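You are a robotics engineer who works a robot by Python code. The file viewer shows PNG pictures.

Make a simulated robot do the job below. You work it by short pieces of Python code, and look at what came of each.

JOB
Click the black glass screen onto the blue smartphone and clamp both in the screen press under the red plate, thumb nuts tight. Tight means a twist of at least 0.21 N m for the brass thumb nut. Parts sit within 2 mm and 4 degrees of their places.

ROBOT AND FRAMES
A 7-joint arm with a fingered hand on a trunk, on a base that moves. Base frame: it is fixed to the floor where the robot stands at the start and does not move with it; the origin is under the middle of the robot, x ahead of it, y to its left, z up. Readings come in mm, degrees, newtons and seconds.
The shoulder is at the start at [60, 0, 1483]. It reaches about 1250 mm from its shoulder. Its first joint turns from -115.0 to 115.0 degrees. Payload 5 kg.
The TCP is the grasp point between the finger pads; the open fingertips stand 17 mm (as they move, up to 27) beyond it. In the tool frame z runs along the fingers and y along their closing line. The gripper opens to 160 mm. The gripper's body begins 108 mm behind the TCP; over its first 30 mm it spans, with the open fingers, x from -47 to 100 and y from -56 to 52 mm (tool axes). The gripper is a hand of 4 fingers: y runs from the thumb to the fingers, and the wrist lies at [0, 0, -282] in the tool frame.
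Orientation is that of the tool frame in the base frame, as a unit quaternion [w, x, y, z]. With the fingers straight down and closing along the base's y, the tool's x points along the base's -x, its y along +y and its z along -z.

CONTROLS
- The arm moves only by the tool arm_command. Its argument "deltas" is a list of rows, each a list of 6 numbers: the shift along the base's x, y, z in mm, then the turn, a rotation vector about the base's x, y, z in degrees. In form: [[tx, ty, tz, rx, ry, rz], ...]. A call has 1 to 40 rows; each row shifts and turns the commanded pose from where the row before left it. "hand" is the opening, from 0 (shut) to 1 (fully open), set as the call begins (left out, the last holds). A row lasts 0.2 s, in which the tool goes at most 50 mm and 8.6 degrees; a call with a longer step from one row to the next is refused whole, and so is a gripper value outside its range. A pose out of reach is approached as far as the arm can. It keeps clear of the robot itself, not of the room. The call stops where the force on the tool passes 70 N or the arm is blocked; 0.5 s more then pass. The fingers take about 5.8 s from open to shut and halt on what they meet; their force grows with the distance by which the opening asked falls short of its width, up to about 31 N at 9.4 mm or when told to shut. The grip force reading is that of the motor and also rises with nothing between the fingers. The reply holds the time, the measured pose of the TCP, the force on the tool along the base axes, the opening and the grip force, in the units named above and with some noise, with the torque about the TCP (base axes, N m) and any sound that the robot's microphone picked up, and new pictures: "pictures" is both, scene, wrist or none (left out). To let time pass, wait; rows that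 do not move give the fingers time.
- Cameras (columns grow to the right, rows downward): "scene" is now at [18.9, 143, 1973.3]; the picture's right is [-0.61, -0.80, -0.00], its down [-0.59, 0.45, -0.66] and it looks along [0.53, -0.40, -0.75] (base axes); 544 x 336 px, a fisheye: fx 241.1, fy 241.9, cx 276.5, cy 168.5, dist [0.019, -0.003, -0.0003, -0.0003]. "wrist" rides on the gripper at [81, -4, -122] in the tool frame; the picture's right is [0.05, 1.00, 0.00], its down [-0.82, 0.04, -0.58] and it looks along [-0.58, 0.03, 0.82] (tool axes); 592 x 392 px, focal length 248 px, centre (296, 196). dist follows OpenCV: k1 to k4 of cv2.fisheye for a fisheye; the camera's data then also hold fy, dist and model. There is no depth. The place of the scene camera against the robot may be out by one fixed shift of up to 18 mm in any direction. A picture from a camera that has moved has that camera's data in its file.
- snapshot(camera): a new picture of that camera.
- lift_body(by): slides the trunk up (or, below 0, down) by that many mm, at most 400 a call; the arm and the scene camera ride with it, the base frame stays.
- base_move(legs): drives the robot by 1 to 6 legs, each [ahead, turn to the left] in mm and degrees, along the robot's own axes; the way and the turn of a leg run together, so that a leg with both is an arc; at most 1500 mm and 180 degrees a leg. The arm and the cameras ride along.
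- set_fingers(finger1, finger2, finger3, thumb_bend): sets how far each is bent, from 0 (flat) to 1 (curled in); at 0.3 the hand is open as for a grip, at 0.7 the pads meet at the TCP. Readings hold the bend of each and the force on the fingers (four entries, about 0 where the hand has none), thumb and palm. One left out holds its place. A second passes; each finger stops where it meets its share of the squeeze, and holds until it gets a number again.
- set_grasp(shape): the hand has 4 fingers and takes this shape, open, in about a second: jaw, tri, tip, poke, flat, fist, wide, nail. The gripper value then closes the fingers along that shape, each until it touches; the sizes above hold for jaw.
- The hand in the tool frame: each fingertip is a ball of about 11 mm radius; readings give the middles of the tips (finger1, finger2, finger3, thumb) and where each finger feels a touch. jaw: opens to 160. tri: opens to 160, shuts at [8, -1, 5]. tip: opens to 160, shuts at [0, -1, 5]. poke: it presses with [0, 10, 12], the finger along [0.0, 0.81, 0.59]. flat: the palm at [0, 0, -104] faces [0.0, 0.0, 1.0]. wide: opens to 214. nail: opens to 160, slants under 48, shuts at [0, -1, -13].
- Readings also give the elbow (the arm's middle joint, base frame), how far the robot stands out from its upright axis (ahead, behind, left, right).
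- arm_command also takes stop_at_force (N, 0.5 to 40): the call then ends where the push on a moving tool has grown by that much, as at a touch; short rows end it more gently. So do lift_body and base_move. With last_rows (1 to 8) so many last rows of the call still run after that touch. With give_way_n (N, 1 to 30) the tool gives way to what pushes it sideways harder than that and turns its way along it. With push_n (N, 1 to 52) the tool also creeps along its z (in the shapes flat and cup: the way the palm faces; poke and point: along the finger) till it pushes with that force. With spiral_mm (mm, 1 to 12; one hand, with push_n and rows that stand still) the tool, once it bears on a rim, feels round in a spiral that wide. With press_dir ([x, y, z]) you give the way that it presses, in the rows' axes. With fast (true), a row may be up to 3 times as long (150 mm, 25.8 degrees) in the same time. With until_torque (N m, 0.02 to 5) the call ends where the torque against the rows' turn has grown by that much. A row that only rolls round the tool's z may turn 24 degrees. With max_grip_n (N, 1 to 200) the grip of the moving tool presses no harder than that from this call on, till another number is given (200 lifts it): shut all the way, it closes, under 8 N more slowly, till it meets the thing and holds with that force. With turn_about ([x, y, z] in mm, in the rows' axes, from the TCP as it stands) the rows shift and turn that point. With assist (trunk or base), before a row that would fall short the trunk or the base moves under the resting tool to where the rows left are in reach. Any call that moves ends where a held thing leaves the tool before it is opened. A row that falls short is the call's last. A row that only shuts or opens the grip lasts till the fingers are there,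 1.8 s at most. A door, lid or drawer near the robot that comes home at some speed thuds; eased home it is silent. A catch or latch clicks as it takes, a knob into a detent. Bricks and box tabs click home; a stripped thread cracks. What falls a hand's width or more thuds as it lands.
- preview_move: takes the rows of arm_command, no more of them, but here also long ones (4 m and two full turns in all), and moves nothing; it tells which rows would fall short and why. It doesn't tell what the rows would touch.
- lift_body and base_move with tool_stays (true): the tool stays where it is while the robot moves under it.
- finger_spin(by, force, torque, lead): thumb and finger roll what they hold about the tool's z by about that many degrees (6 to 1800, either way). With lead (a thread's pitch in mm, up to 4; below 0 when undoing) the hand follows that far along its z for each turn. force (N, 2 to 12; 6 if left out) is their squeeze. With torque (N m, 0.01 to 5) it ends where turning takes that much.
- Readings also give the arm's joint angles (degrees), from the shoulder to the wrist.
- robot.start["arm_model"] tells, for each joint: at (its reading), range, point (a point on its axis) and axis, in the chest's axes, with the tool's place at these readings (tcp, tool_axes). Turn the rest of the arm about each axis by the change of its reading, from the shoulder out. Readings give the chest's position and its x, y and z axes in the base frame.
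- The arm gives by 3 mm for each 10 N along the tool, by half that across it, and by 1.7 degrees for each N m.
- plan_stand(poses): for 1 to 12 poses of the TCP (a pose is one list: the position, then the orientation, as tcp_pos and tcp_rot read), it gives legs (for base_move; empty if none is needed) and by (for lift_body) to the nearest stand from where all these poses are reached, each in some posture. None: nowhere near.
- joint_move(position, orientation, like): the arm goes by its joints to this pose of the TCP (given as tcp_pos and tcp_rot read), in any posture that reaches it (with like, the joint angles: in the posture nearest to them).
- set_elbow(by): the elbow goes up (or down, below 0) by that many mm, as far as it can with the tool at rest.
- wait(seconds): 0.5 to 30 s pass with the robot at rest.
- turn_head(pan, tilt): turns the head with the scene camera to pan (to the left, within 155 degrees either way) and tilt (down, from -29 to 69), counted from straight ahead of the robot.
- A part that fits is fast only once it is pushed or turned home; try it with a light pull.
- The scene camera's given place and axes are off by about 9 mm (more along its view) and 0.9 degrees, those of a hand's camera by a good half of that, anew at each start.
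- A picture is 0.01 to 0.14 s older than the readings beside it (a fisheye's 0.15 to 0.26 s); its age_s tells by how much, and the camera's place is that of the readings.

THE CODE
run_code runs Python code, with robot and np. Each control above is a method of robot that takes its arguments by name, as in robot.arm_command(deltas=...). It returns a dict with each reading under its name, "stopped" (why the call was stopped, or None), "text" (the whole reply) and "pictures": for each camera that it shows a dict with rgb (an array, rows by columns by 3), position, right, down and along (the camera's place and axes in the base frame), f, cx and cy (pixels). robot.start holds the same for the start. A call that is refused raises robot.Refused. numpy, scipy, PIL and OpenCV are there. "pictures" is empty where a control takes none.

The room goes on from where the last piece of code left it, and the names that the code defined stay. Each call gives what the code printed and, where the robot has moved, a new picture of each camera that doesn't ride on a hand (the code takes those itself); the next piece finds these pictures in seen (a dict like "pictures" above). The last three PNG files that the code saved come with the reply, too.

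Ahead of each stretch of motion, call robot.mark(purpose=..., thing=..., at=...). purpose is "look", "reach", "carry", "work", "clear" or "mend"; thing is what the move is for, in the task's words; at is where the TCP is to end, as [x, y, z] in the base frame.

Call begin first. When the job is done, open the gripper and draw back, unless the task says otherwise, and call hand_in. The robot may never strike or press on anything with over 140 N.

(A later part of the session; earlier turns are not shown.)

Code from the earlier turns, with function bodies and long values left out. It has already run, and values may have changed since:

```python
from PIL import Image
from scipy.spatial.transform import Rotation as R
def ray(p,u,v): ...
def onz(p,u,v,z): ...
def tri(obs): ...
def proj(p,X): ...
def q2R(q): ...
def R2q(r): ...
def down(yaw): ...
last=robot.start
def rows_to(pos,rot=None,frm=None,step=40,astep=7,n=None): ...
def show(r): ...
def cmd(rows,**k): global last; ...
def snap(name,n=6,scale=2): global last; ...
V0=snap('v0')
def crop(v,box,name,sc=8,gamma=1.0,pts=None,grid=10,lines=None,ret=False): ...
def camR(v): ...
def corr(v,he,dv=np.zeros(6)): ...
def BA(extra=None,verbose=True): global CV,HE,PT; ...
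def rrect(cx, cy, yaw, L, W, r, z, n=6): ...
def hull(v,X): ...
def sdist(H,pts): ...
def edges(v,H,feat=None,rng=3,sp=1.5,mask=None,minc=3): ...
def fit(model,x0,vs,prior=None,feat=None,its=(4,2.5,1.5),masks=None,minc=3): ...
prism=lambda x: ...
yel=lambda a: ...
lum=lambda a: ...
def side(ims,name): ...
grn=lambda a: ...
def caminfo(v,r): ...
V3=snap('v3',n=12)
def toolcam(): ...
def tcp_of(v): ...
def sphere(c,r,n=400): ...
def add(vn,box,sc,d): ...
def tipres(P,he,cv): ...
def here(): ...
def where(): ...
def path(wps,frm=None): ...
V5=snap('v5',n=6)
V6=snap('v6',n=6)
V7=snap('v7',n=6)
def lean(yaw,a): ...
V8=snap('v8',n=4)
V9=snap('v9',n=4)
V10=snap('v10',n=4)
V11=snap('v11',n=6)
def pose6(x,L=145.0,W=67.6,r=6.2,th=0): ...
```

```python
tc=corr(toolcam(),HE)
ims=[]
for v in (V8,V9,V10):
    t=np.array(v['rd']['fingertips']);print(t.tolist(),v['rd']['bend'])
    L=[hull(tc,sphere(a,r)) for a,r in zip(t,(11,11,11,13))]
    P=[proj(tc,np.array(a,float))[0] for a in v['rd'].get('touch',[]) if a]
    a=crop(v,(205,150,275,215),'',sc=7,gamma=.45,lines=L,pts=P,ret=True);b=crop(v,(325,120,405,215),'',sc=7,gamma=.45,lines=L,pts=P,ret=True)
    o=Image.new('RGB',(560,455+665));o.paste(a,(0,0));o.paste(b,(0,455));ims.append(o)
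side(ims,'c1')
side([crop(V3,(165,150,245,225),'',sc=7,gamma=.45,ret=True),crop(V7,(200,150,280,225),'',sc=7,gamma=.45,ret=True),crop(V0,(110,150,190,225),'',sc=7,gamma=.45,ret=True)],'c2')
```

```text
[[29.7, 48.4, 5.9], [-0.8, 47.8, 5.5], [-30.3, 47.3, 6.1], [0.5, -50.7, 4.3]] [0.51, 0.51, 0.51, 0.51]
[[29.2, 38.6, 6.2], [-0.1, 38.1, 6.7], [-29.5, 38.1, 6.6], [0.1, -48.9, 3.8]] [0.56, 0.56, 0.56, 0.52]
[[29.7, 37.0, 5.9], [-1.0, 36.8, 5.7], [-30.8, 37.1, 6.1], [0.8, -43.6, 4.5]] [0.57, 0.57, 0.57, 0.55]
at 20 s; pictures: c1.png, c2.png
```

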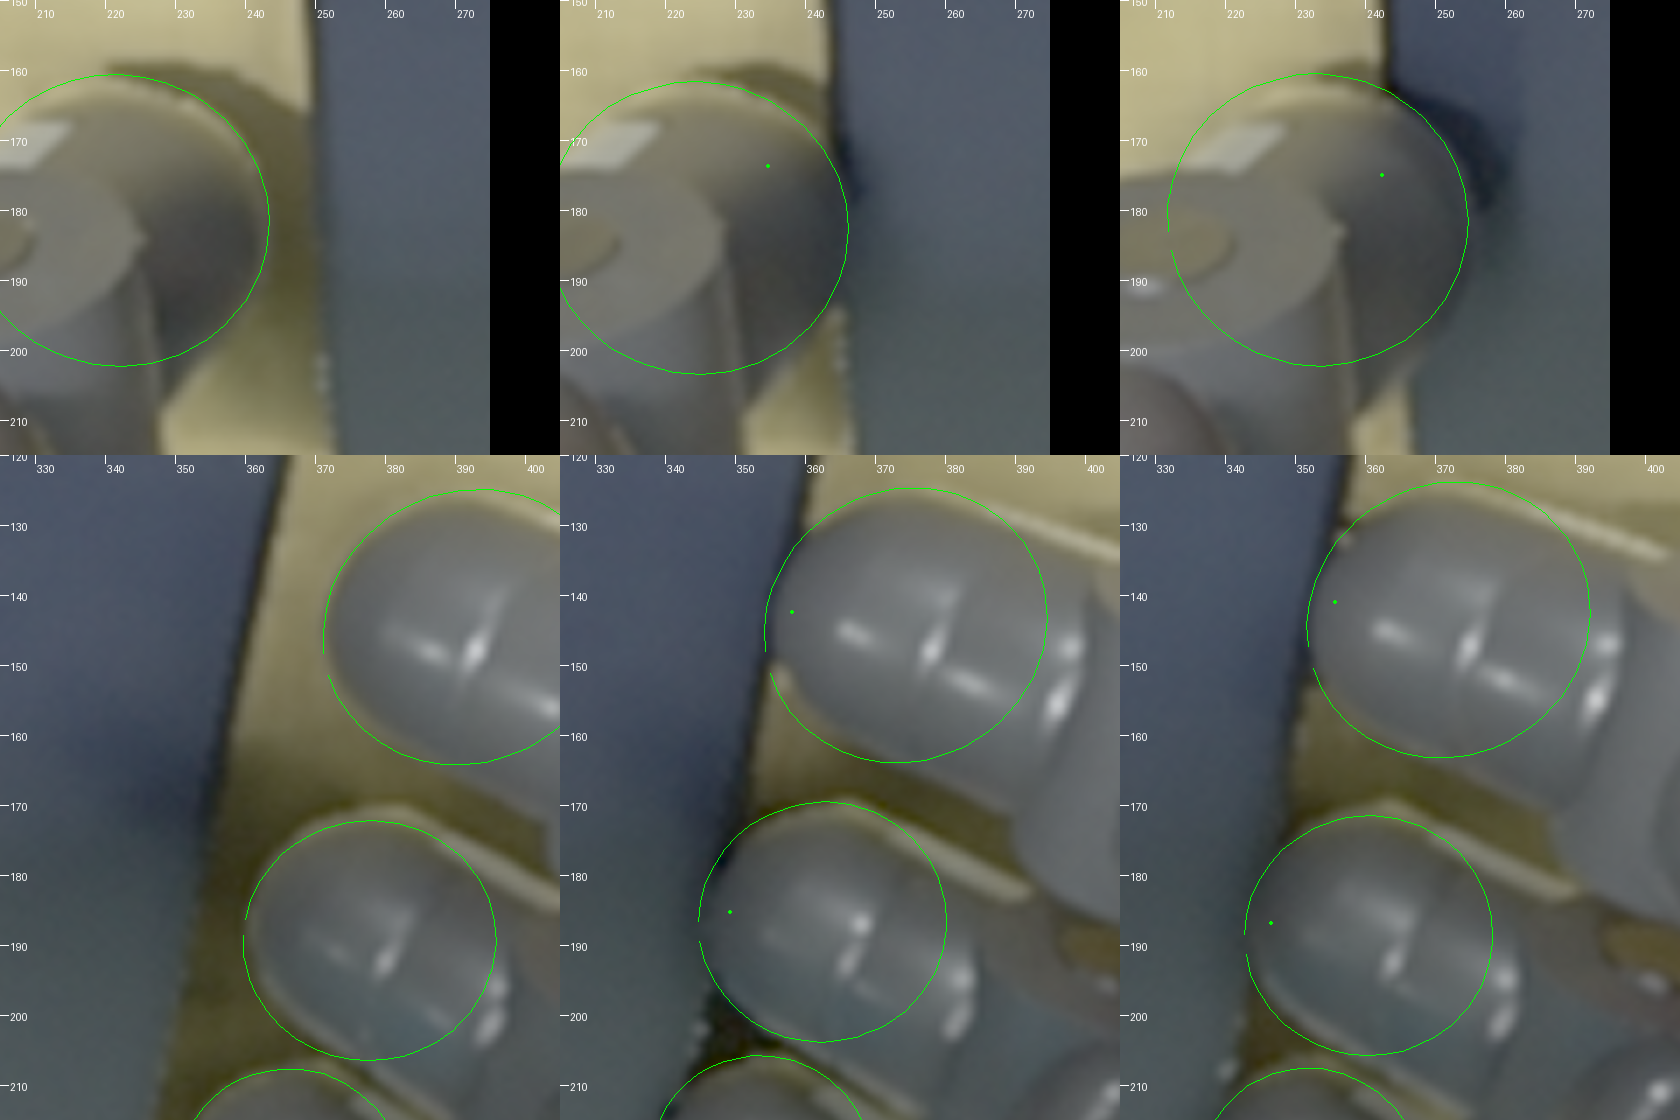

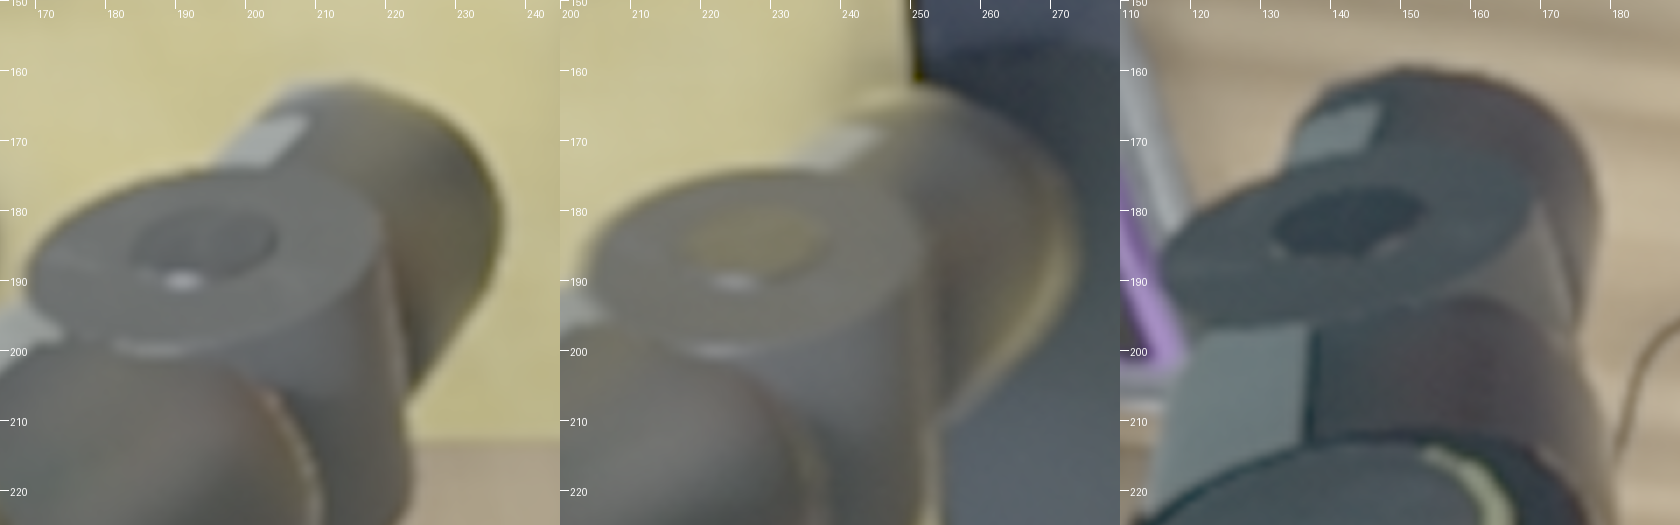

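```python
def fingers(f,t):
    global last
    k={}
    if f is not None: k=dict(finger1=f,finger2=f,finger3=f)
    if t is not None: k['thumb_bend']=t
    last=robot.set_fingers(**k);show(last);print('  tips',last['fingertips'],last['bend'])
robot.mark(purpose='mend',thing='black glass screen',at=[707,-173,822])
cmd([[0,0,-1.0,0,0,0],[0,0,-1,0,0,0],[0]*6,[0]*6,[0,0,6,0,0,0],[2,0,8,0,-0.3,-0.2],[9,-1,4,0,-0.4,-0.2],[9.5,-1,0,0,-0.4,-0.2]],hand=0.48)
fingers(0.65,0.385)
where()
V12=snap('v12',n=6);V12['rd']=last
c=corr(V12,HE)
x,E=fit(pose6,[680.5,-169,813.5,0,0,-8.6],[c],prior=[10]*6,feat=lum,masks=[lambda p:not(120<p[1]<250 and p[0]>290)],its=(7,3,1.5))
crop(V12,(150,30,400,260),'c1',sc=4,gamma=.6,lines=[hull(c,pose6(x))],grid=20)
```

```text
t 21.9 stop: None pos [706.6, -171.2, 842.8] eul [  2.37  -0.23 -98.44] F [1.4, 0.2, 0.1] T [0.01, -0.01, -0.03] w 76.4 gf 0.1 ff [0.1, 0.0, 0.0, 0.0, 0.0, 0.1]
   extra {"joints allow a turn about the tool's z of": [230.0, -220.0]}
t 23.1 stop: None pos [706.5, -171.3, 842.5] eul [  2.37  -0.23 -98.44] F [-0.2, 0.1, 1.4] T [0.01, -0.01, 0.02] w 95.4 gf 0.1 ff [0.0, 0.0, 0.0, 0.0, 0.1, 0.1]
   extra {'mean force': [-0.17, -0.29, -0.33]}
  tips [[29.5, 36.8, 7.0], [0.3, 36.2, 7.0], [-28.9, 33.7, 7.6], [-0.5, -69.5, 4.3]] [0.56, 0.56, 0.58, 0.44]
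  TCP [ 706.9  -173.02  842.62] [  2.45  -0.16 -98.51]
fit [ 681.91 -169.36  813.32    0.02    0.15   -8.6 ] sd [0.04 0.03 0.08 0.05 0.23 0.03] rms 0.1 [285]
at 23 s; pictures: scene, v12.png, c1.png
```

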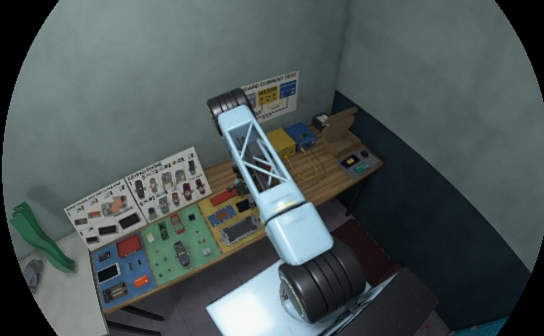

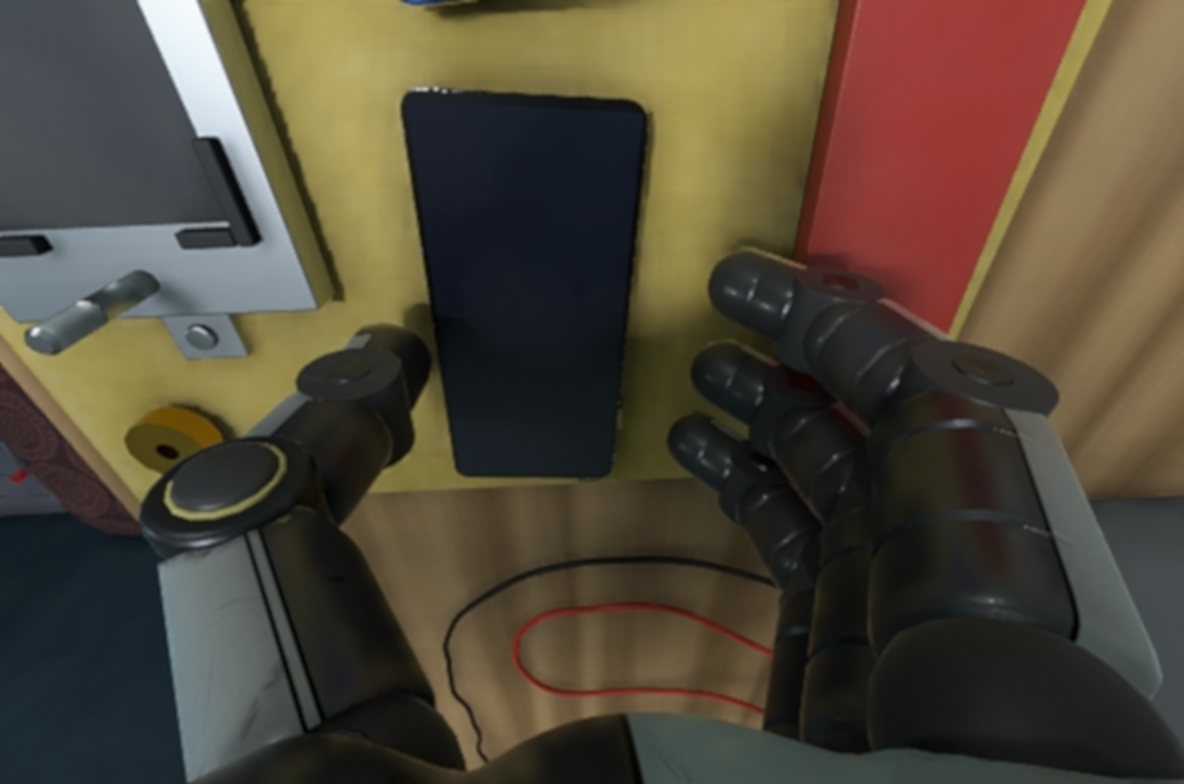

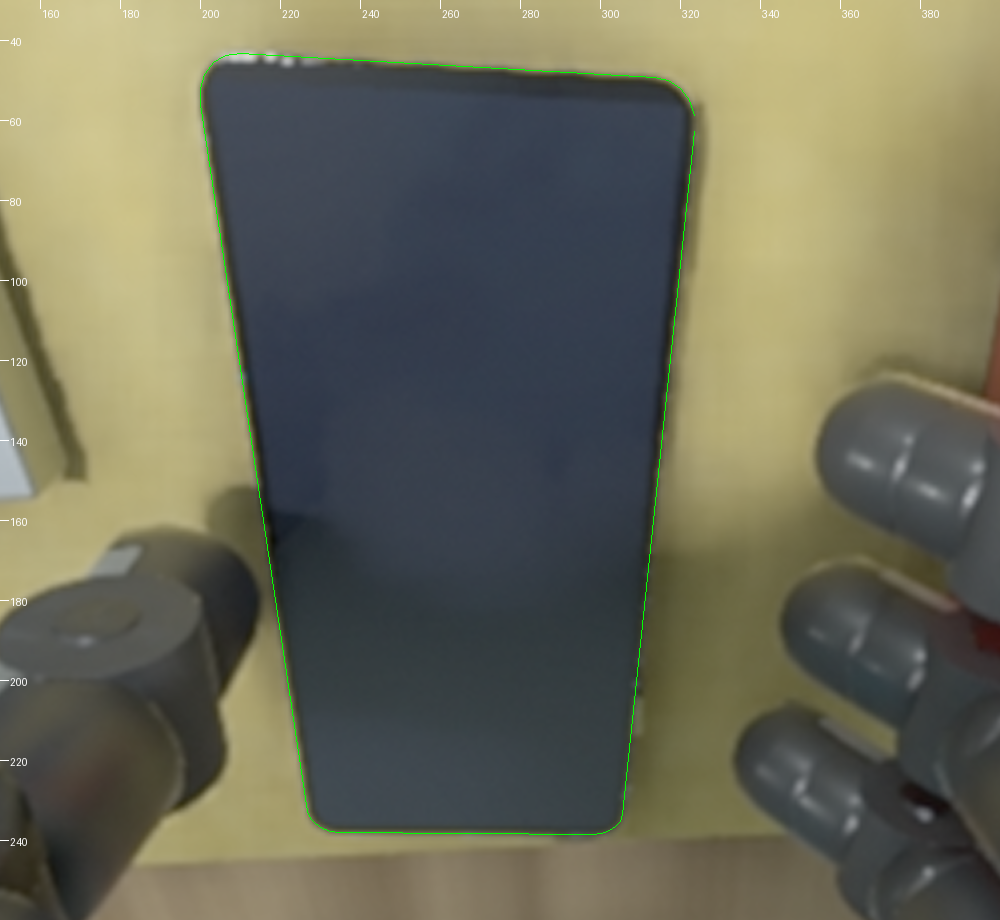

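```python
last=robot.wait(seconds=0.8);show(last);print(last['fingertips'],last['bend']);where()
V13=snap('v13',n=4);V13['rd']=last
```

```text
t 23.9 stop: None pos [706.5, -171.3, 842.5] eul [  2.37  -0.23 -98.44] F [0.5, -1.1, -0.6] T [0.01, 0.0, 0.01] w 90.5 gf 0.1 ff [0.0, 0.0, 0.0, 0.1, 0.0, 0.0]
   extra {'mean force': [0.2, 0.19, 0.21]}
[[30.3, 28.2, 6.9], [0.3, 28.1, 6.7], [-29.4, 23.0, 6.4], [0.1, -72.6, 4.1]] [0.61, 0.61, 0.64, 0.42]
  TCP [ 706.9  -173.02  842.61] [  2.45  -0.16 -98.51]
at 24 s; pictures: scene, v13.png
```

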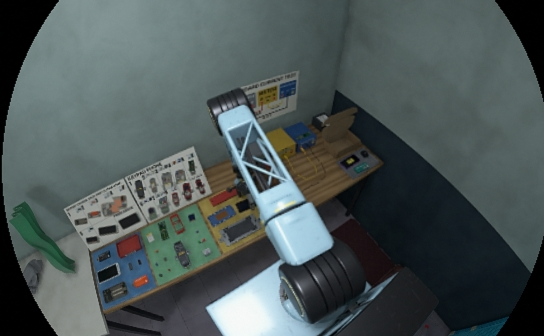

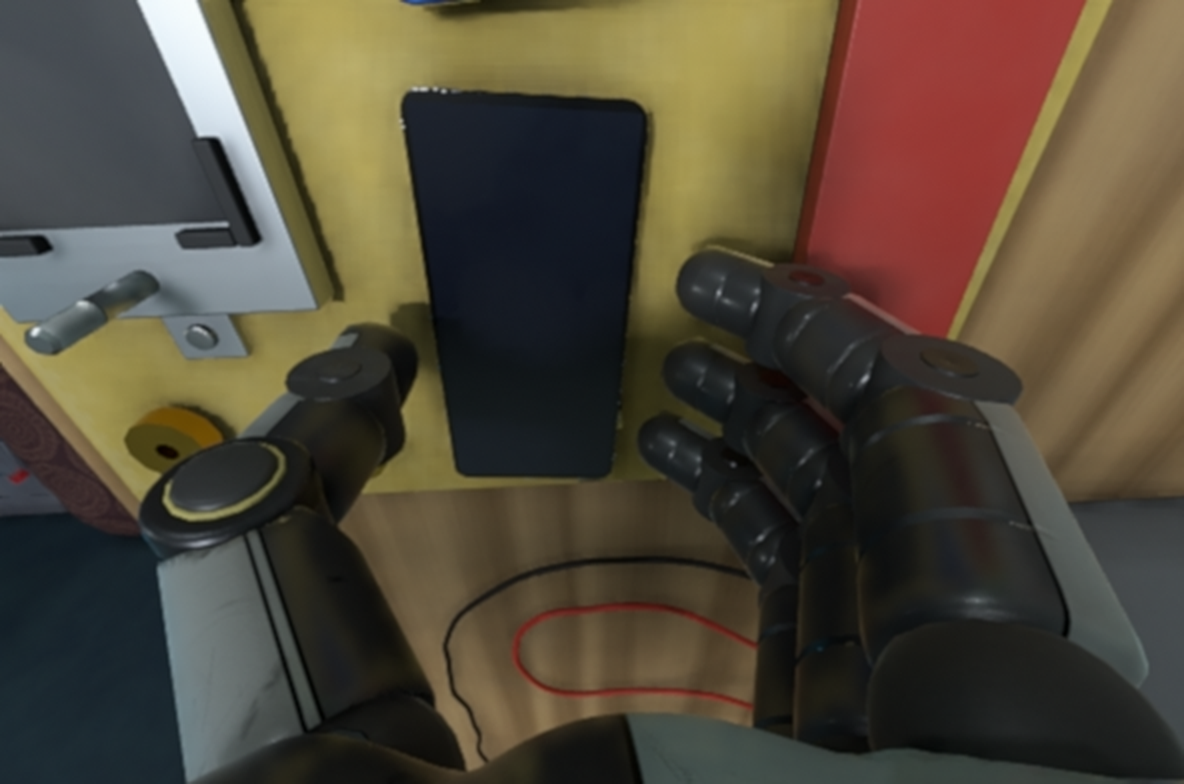

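```python
cmd([[0,0,-2,0,0,0]]*4);print(last['fingertips'],last['bend']);where()
V13=snap('v13',n=4);V13['rd']=last
c=corr(V13,HE)
x,E=fit(pose6,[681.9,-169,813.5,0,0,-8.6],[c],prior=[10]*6,feat=lum,masks=[lambda p:not(120<p[1]<250 and p[0]>290)],its=(5,3,1.5))
p_,r_=tcp_of(V13);print(r_.inv().apply(x[:3]-p_))
```

```text
t 25.0 stop: None pos [706.5, -173.0, 833.7] eul [  2.37  -0.23 -98.44] F [-0.1, 0.3, 0.1] T [0.0, -0.02, 0.0] w 92.5 gf 0.1 ff [0.1, 0.1, 0.0, 0.0, 0.0, 0.1]
   extra {"joints allow a turn about the tool's z of": [230.0, -220.0]}
[[29.5, 20.6, 6.0], [-0.2, 20.4, 6.2], [-29.8, 19.9, 6.1], [0.0, -81.8, 3.5]] [0.65, 0.65, 0.65, 0.39]
  TCP [ 706.07 -172.52  832.92] [  2.48  -0.16 -98.57]
fit [ 681.61 -168.3   812.24    0.      0.24   -8.64] sd [0.04 0.03 0.08 0.05 0.22 0.03] rms 0.1 [295]
[  0.59 -25.69  19.59]
at 25 s; pictures: scene, v13.png
```

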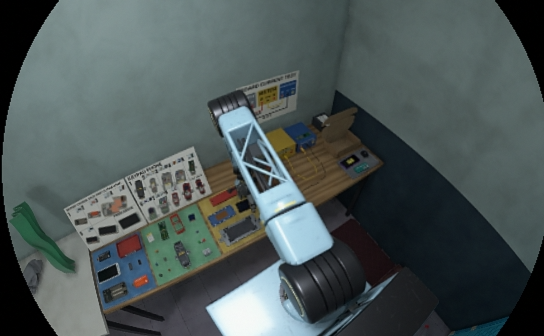

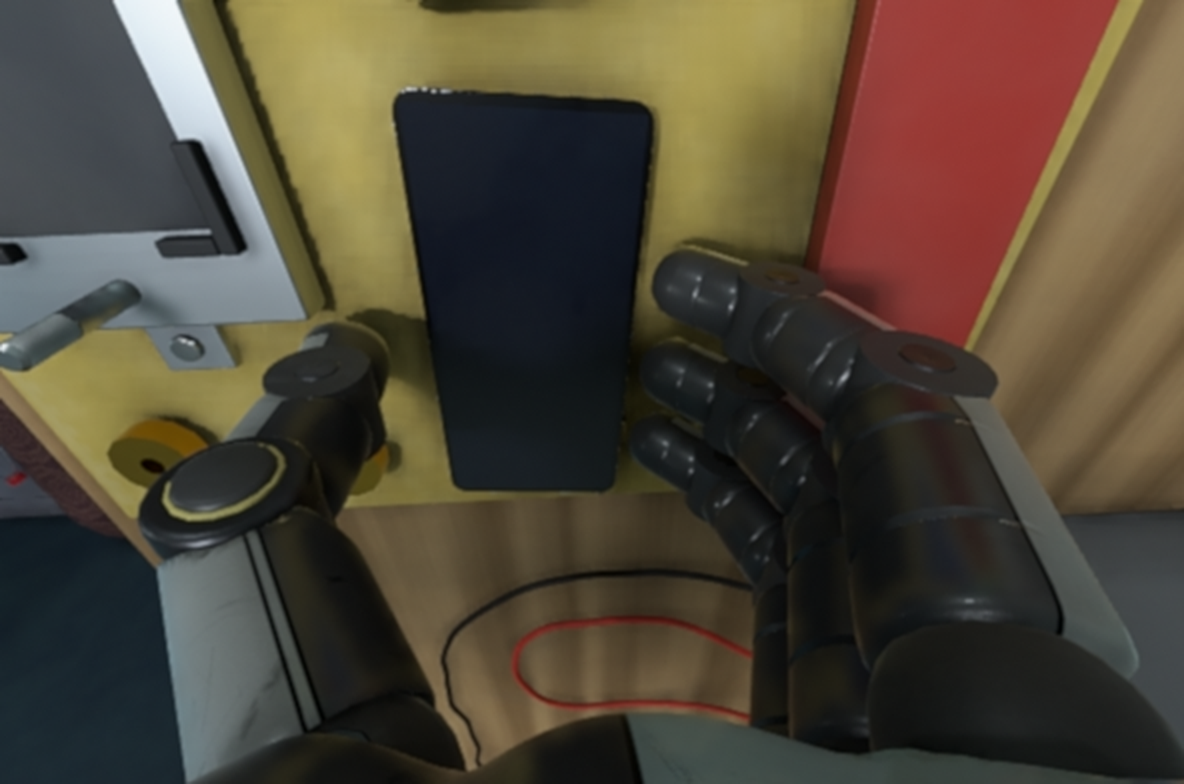

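```python
cmd([[2,-0.3,-1.5,0,0,-0.1],[1.2,-0.2,-3,0,0,0],[0,0,-3,0,0,0]])
fingers(None,0.412)
cmd([[0]*6]*4,push_n=10);print(last['fingertips'],last['bend']);where()
V14=snap('v14',n=4);V14['rd']=last
def screen_in_tool(v,x0,its=(5,3,1.5),mask=lambda p:not(120<p[1]<245)):
    c=corr(v,HE)
    x,E=fit(pose6,x0,[c],prior=[10]*6,feat=lum,masks=[mask],its=its)
    p_,r_=tcp_of(v);print(' in tool',r_.inv().apply(x[:3]-p_),(down(-90).inv().inv()*r_.inv()*R.from_euler('xyz',x[3:],degrees=True)).as_euler('xyz',degrees=True))
    return x
x=screen_in_tool(V14,[681.9,-169,813.3,0,0,-8.6])
```

```text
t 25.9 stop: None pos [708.7, -171.9, 826.0] eul [  2.37  -0.23 -98.44] F [0.4, 0.3, -1.0] T [-0.02, 0.02, -0.04] w 92.6 gf 0.1 ff [0.1, 0.0, 0.0, 0.0, 0.1, 0.0]
   extra {"joints allow a turn about the tool's z of": [230.0, -220.0]}
t 26.8 stop: None pos [709.1, -171.9, 826.4] eul [  2.37  -0.23 -98.44] F [0.1, -0.7, 0.8] T [0.0, 0.01, 0.0] w 84.8 gf 0.1 ff [0.0, 0.0, 0.0, 0.0, 0.1, 0.0]
   extra {'mean force': [0.07, 0.0, 0.27]}
  tips [[29.5, 20.6, 6.0], [-0.2, 20.4, 6.2], [-29.8, 19.9, 6.1], [0.2, -74.3, 3.8]] [0.65, 0.65, 0.65, 0.42]
t 28.1 stop: None pos [710.2, -173.5, 821.5] eul [  2.04  -0.09 -98.76] F [2.4, 0.2, 9.1] T [0.18, 0.33, -0.04] w 85.6 gf 4.5 ff [3.5, 0.0, 0.0, 0.0, 5.5, 0.0]
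   extra {'mean force': [0.67, 0.23, 5.22], 'touch': [[31.3, 18.3, 18.8], None, None, [1.0, -80.5, 15.1]], "joints allow a turn about the tool's z of": [230.0, -220.0]}
[[30.1, 20.5, 7.4], [-0.2, 20.4, 6.2], [-30.8, 21.2, 5.2], [-0.8, -75.7, 4.5]] [0.65, 0.65, 0.65, 0.44]
  TCP [ 710.43 -173.8   822.6 ] [  2.01  -0.13 -98.62]
fit [ 682.14 -169.74  812.92   -0.01    0.28   -8.61] sd [0.04 0.03 0.06 0.04 0.14 0.04] rms 0.1 [230]
 in tool [ -0.21 -28.91   8.67] [0.12 2.29 0.01]
at 28 s; pictures: scene, v14.png
```

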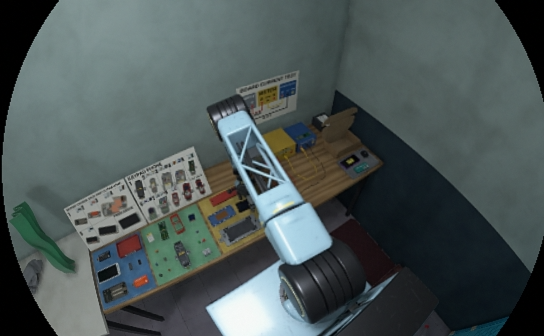

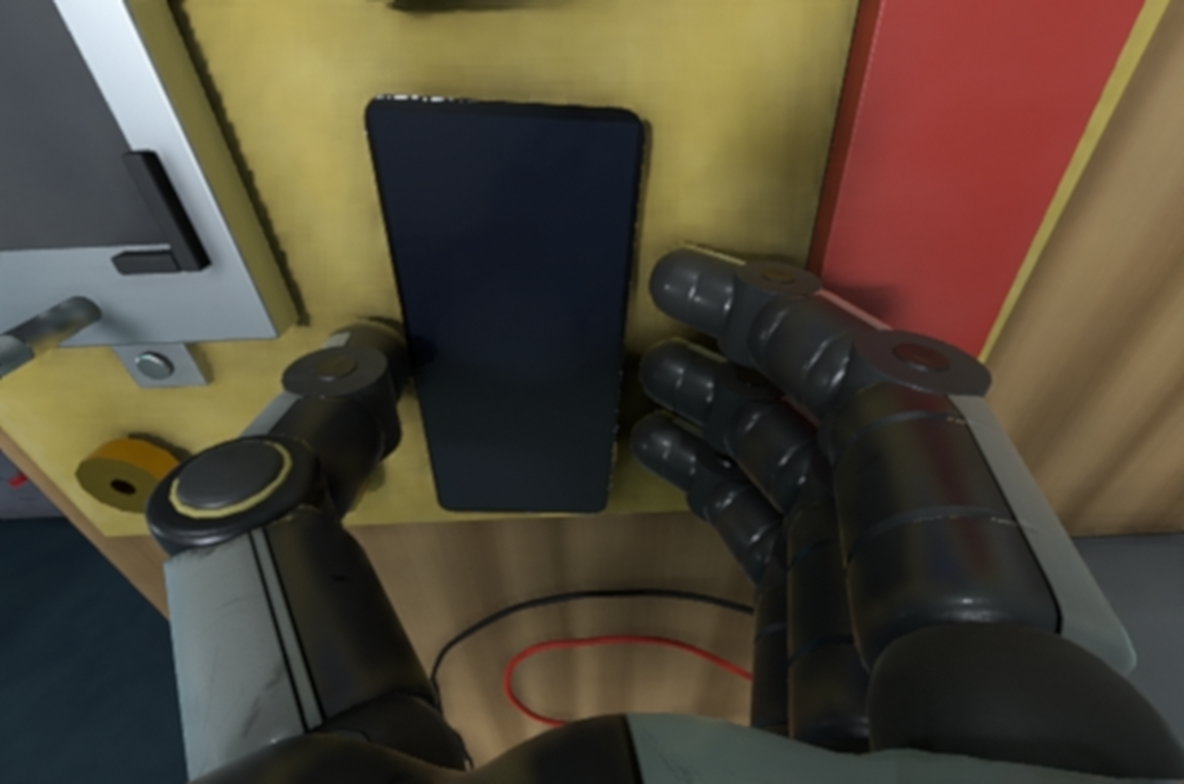

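```python
fingers(0.72,0.46);where()
V15=snap('v15',n=4);V15['rd']=last
x=screen_in_tool(V15,[681.9,-169,813.3,0,0,-8.6])
```

```text
t 29.2 stop: None pos [708.3, -172.4, 822.0] eul [  1.29   0.1  -98.6 ] F [-2.6, 0.4, 9.0] T [0.03, 0.53, 0.0] w 78.5 gf 8.3 ff [1.3, 3.3, 1.5, 0.1, 10.5, 0.0]
   extra {'mean force': [-1.76, 0.85, 8.84], 'touch': [[30.0, 6.6, 8.0], [-1.0, 9.8, 13.0], [-29.8, 7.0, 8.1], [-1.2, -73.3, 11.7]]}
  tips [[30.1, 16.1, 6.1], [0.2, 16.4, 5.8], [-30.6, 15.9, 5.8], [-0.2, -73.0, 4.4]] [0.68, 0.68, 0.68, 0.44]
  TCP [ 707.96 -172.04  823.41] [  1.37   0.23 -98.64]
fit [ 681.07 -168.09  814.23    0.15    0.41   -8.55] sd [0.04 0.02 0.06 0.04 0.15 0.04] rms 0.1 [233]
 in tool [ -0.17 -27.39   8.52] [-0.08  1.78  0.09]
at 29 s; pictures: scene, v15.png
```

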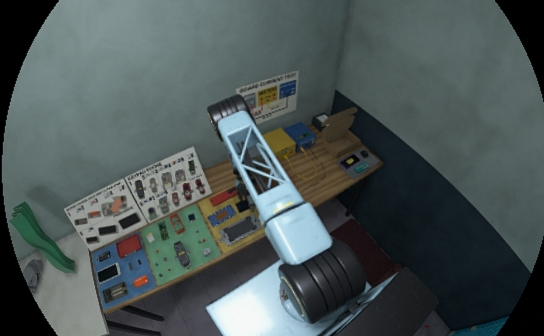

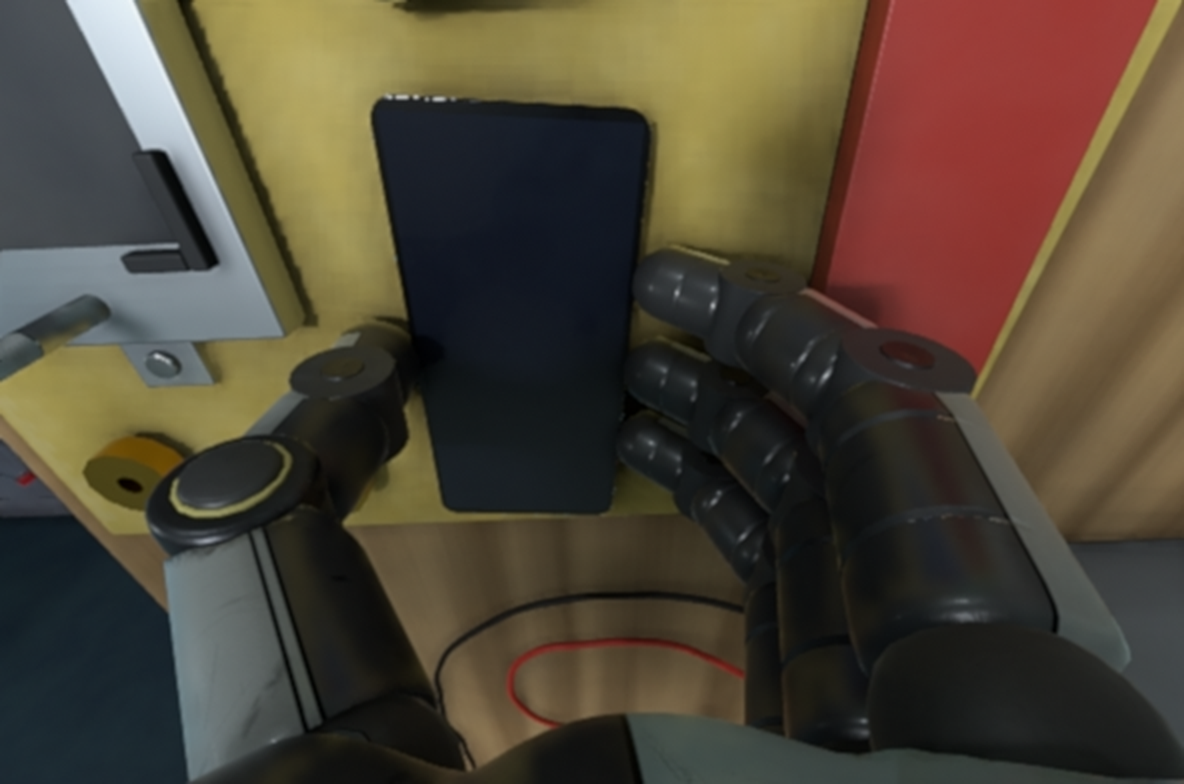

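```python
robot.mark(purpose='carry',thing='black glass screen',at=[728,-1,835])
cmd([[0,0,1.5,0,0,0],[0,0,2,0,0,0],[0,0,2,0,0,0],[0,0,2,0,0,0]]);print(last['fingertips'],last['bend']);where()
V16=snap('v16',n=4);V16['rd']=last
x=screen_in_tool(V16,[682.5,-169,817,0,0,-8.6],its=(8,4,1.5))
```

```text
t 30.3 stop: None pos [709.3, -172.1, 825.8] eul [  2.2   -0.08 -98.76] F [0.4, 0.1, 0.3] T [-0.01, -0.01, -0.03] w 77.7 gf 6.6 ff [2.0, 2.5, 2.0, 0.0, 6.8, 0.0]
   extra {'touch': [[30.6, 6.9, 7.7], [-0.4, 7.2, 7.5], [-29.3, 7.8, 8.1], [-0.4, -60.9, 7.0]], "joints allow a turn about the tool's z of": [230.0, -220.0]}
[[30.1, 16.1, 6.1], [0.2, 16.4, 5.8], [-30.6, 15.9, 5.8], [0.0, -70.9, 5.7]] [0.67, 0.67, 0.67, 0.45]
  TCP [ 709.29 -171.6   825.01] [  2.32  -0.04 -98.7 ]
fit [ 684.5  -167.45  817.08    1.57   -0.08   -8.98] sd [0.06 0.03 0.07 0.05 0.17 0.06] rms 0.14 [224]
 in tool [  0.36 -25.43   6.91] [ 1.59  2.24 -0.29]
at 30 s; pictures: scene, v16.png
```

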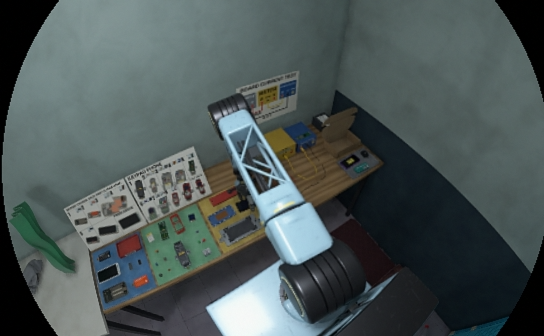

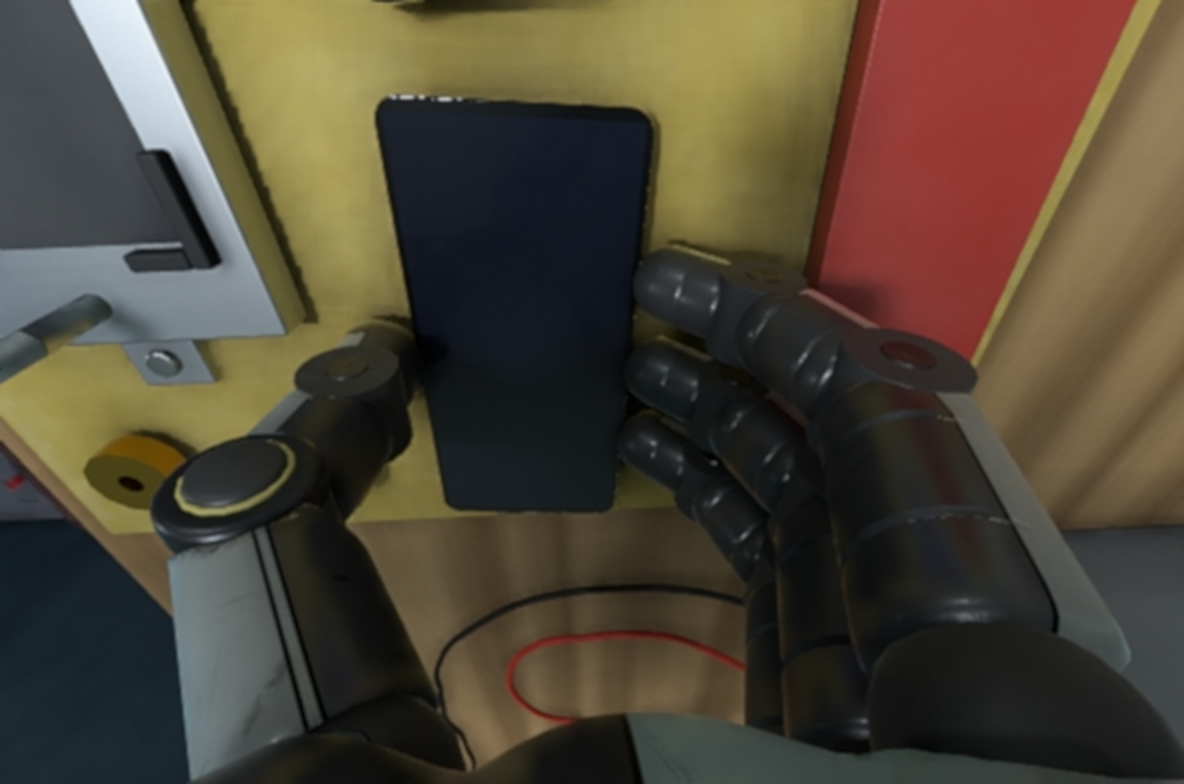

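```python
PH,E=fit(prism,[699.8,-0.8,-1,149.5,72.3,8.9,818.4,3.5],[CV['v1'],CV['v2']],prior=[10,10,5,10,10,3,10,5],feat=yel)
cmd([[0,0,4,0,0,0],[0,0,7,0,0,0],[1,4,8,0,0,0.4],[1.5,8,5,0,0,0.6],[1.5,10,0,0,0,0.8]]);print(last['fingertips'],last['bend']);p_,r_=where()
V17=snap('v17',n=8);V17['rd']=last
x=screen_in_tool(V17,np.r_[p_+r_.apply([0,-26,8]),0,0,-6.9],its=(4,2.5,1.5))
crop(V17,(150,0,400,270),'c1',sc=4,gamma=.6,lines=[hull(corr(V17,HE),pose6(x)),hull(corr(V17,HE),prism(PH))],grid=20)
```

```text
fit [699.75  -0.73  -0.86 149.98  72.59   8.95 818.38   3.36] sd [0.04 0.04 0.04 0.09 0.1  0.23 0.18 0.38] rms 0.1 [169, 243]
t 31.7 stop: None pos [712.9, -150.7, 850.3] eul [  2.09   0.29 -96.89] F [-0.6, -1.1, 0.1] T [0.02, 0.01, -0.02] w 77.7 gf 7.0 ff [2.0, 2.6, 2.0, 0.0, 7.0, 0.0]
   extra {'touch': [[30.4, 7.3, 8.0], [-0.2, 7.5, 8.5], [-30.2, 7.8, 8.4], [-0.1, -61.1, 6.7]], "joints allow a turn about the tool's z of": [230.0, -220.0]}
[[30.1, 16.1, 6.1], [0.2, 16.4, 5.8], [-30.6, 15.9, 5.8], [0.0, -70.9, 5.7]] [0.67, 0.67, 0.67, 0.45]
  TCP [ 711.87 -150.79  850.03] [  2.16   0.22 -96.77]
fit [ 685.91 -147.76  839.76    0.25   -0.57   -6.59] sd [0.05 0.03 0.06 0.05 0.17 0.04] rms 0.11 [223]
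 in tool [ -0.09 -26.5    9.28] [0.04 1.59 0.18]
at 32 s; pictures: scene, v17.png, c1.png
```

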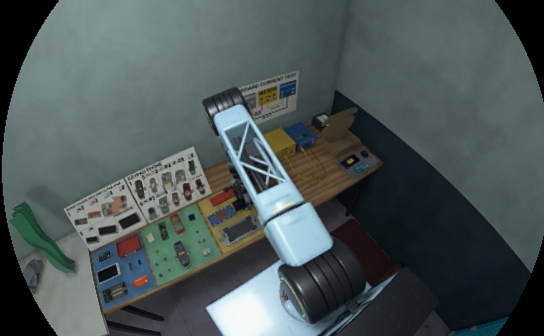

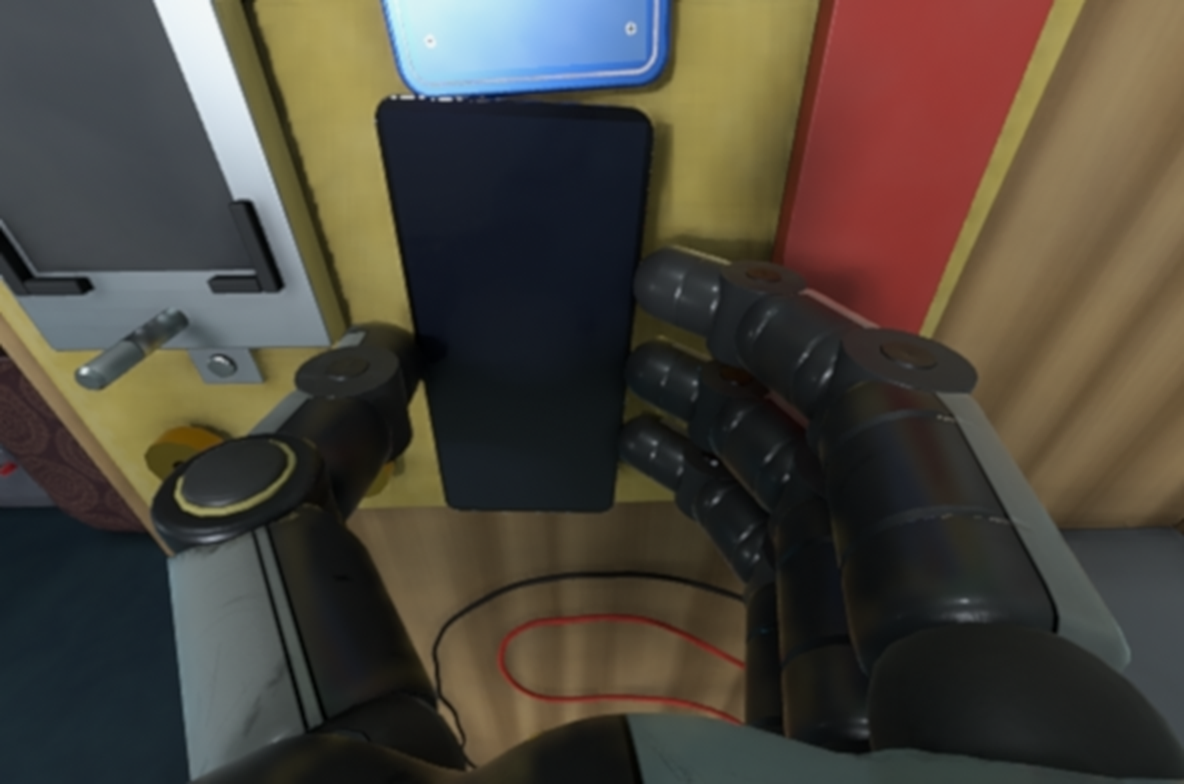

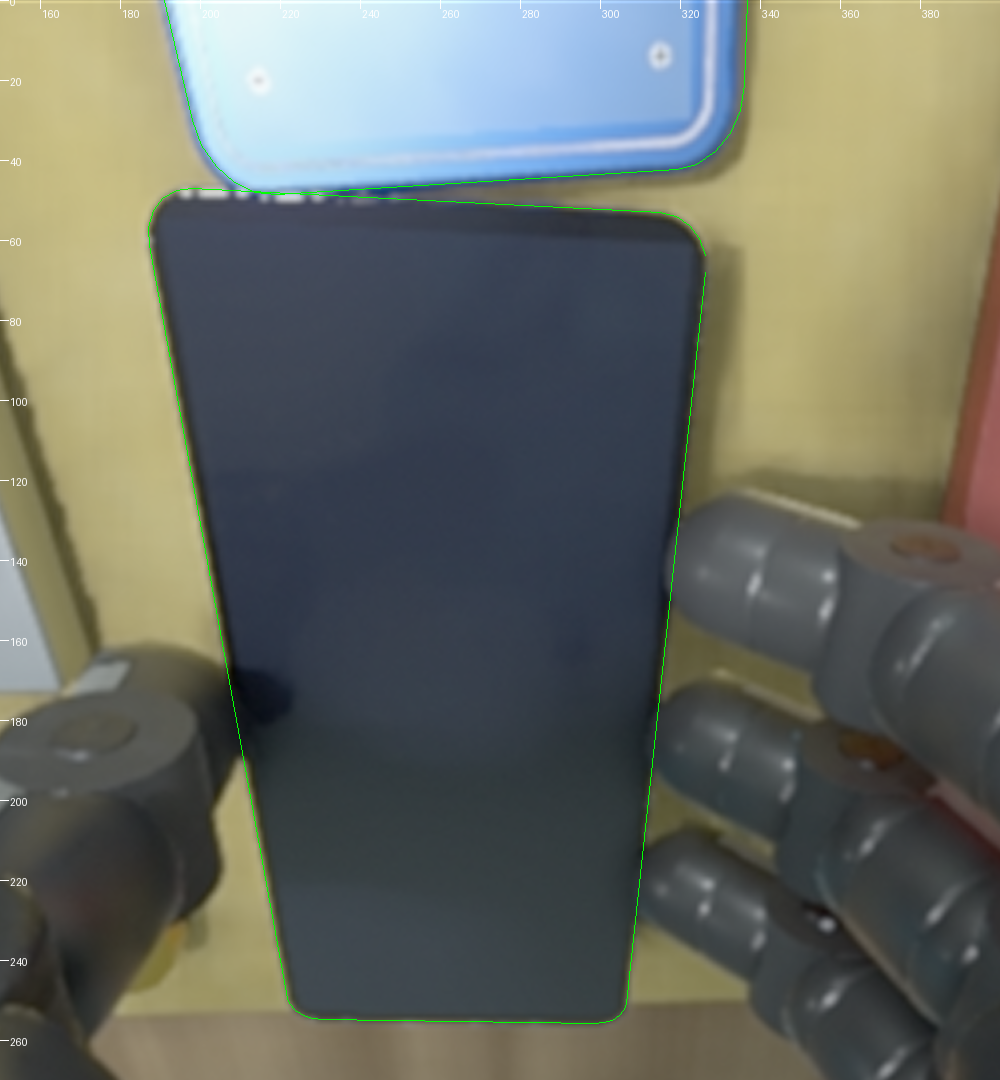

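```python
cmd(path([([724.5,-14,849],lean(-91.4,-1.6),dict(n=6)),([726.0,-1.2,842],lean(-91.1,-1.6),dict(n=2))]));print(last['fingertips'],last['bend']);p_,r_=where()
V18=snap('v18',n=10);V18['rd']=last
x=screen_in_tool(V18,np.r_[p_+r_.apply([0,-26.5,9.3]),0,0,-0.9],its=(3,2,1.5))
crop(V18,(150,20,400,270),'c1',sc=4,gamma=.6,lines=[hull(corr(V18,HE),prism(PH))],grid=20)
crop(V18,(175,30,345,110),'c2',sc=9,gamma=.7)
```

```text
t 33.8 stop: None pos [727.3, 0.4, 840.2] eul [  2.11  -0.14 -91.3 ] F [0.3, 0.9, 0.6] T [-0.06, -0.03, -0.01] w 77.6 gf 6.5 ff [2.0, 2.6, 2.1, 0.1, 6.8, 0.0]
   extra {'touch': [[30.0, 7.1, 7.7], [0.4, 8.3, 7.9], [-29.7, 8.0, 8.2], [-0.7, -61.0, 7.1]], "joints allow a turn about the tool's z of": [220.0, -230.0]}
[[30.1, 16.1, 6.1], [0.2, 16.4, 5.8], [-30.6, 15.9, 5.8], [0.0, -70.9, 5.7]] [0.67, 0.67, 0.67, 0.45]
  TCP [726.29   0.02 841.22] [  2.06  -0.14 -91.37]
fit [700.07   0.67 831.05  -0.14  -0.6   -1.24] sd [0.05 0.03 0.06 0.05 0.15 0.04] rms 0.1 [239]
 in tool [  0.04 -26.57   9.22] [0.   1.47 0.13]
at 34 s; pictures: scene, v18.png, c1.png, c2.png
```

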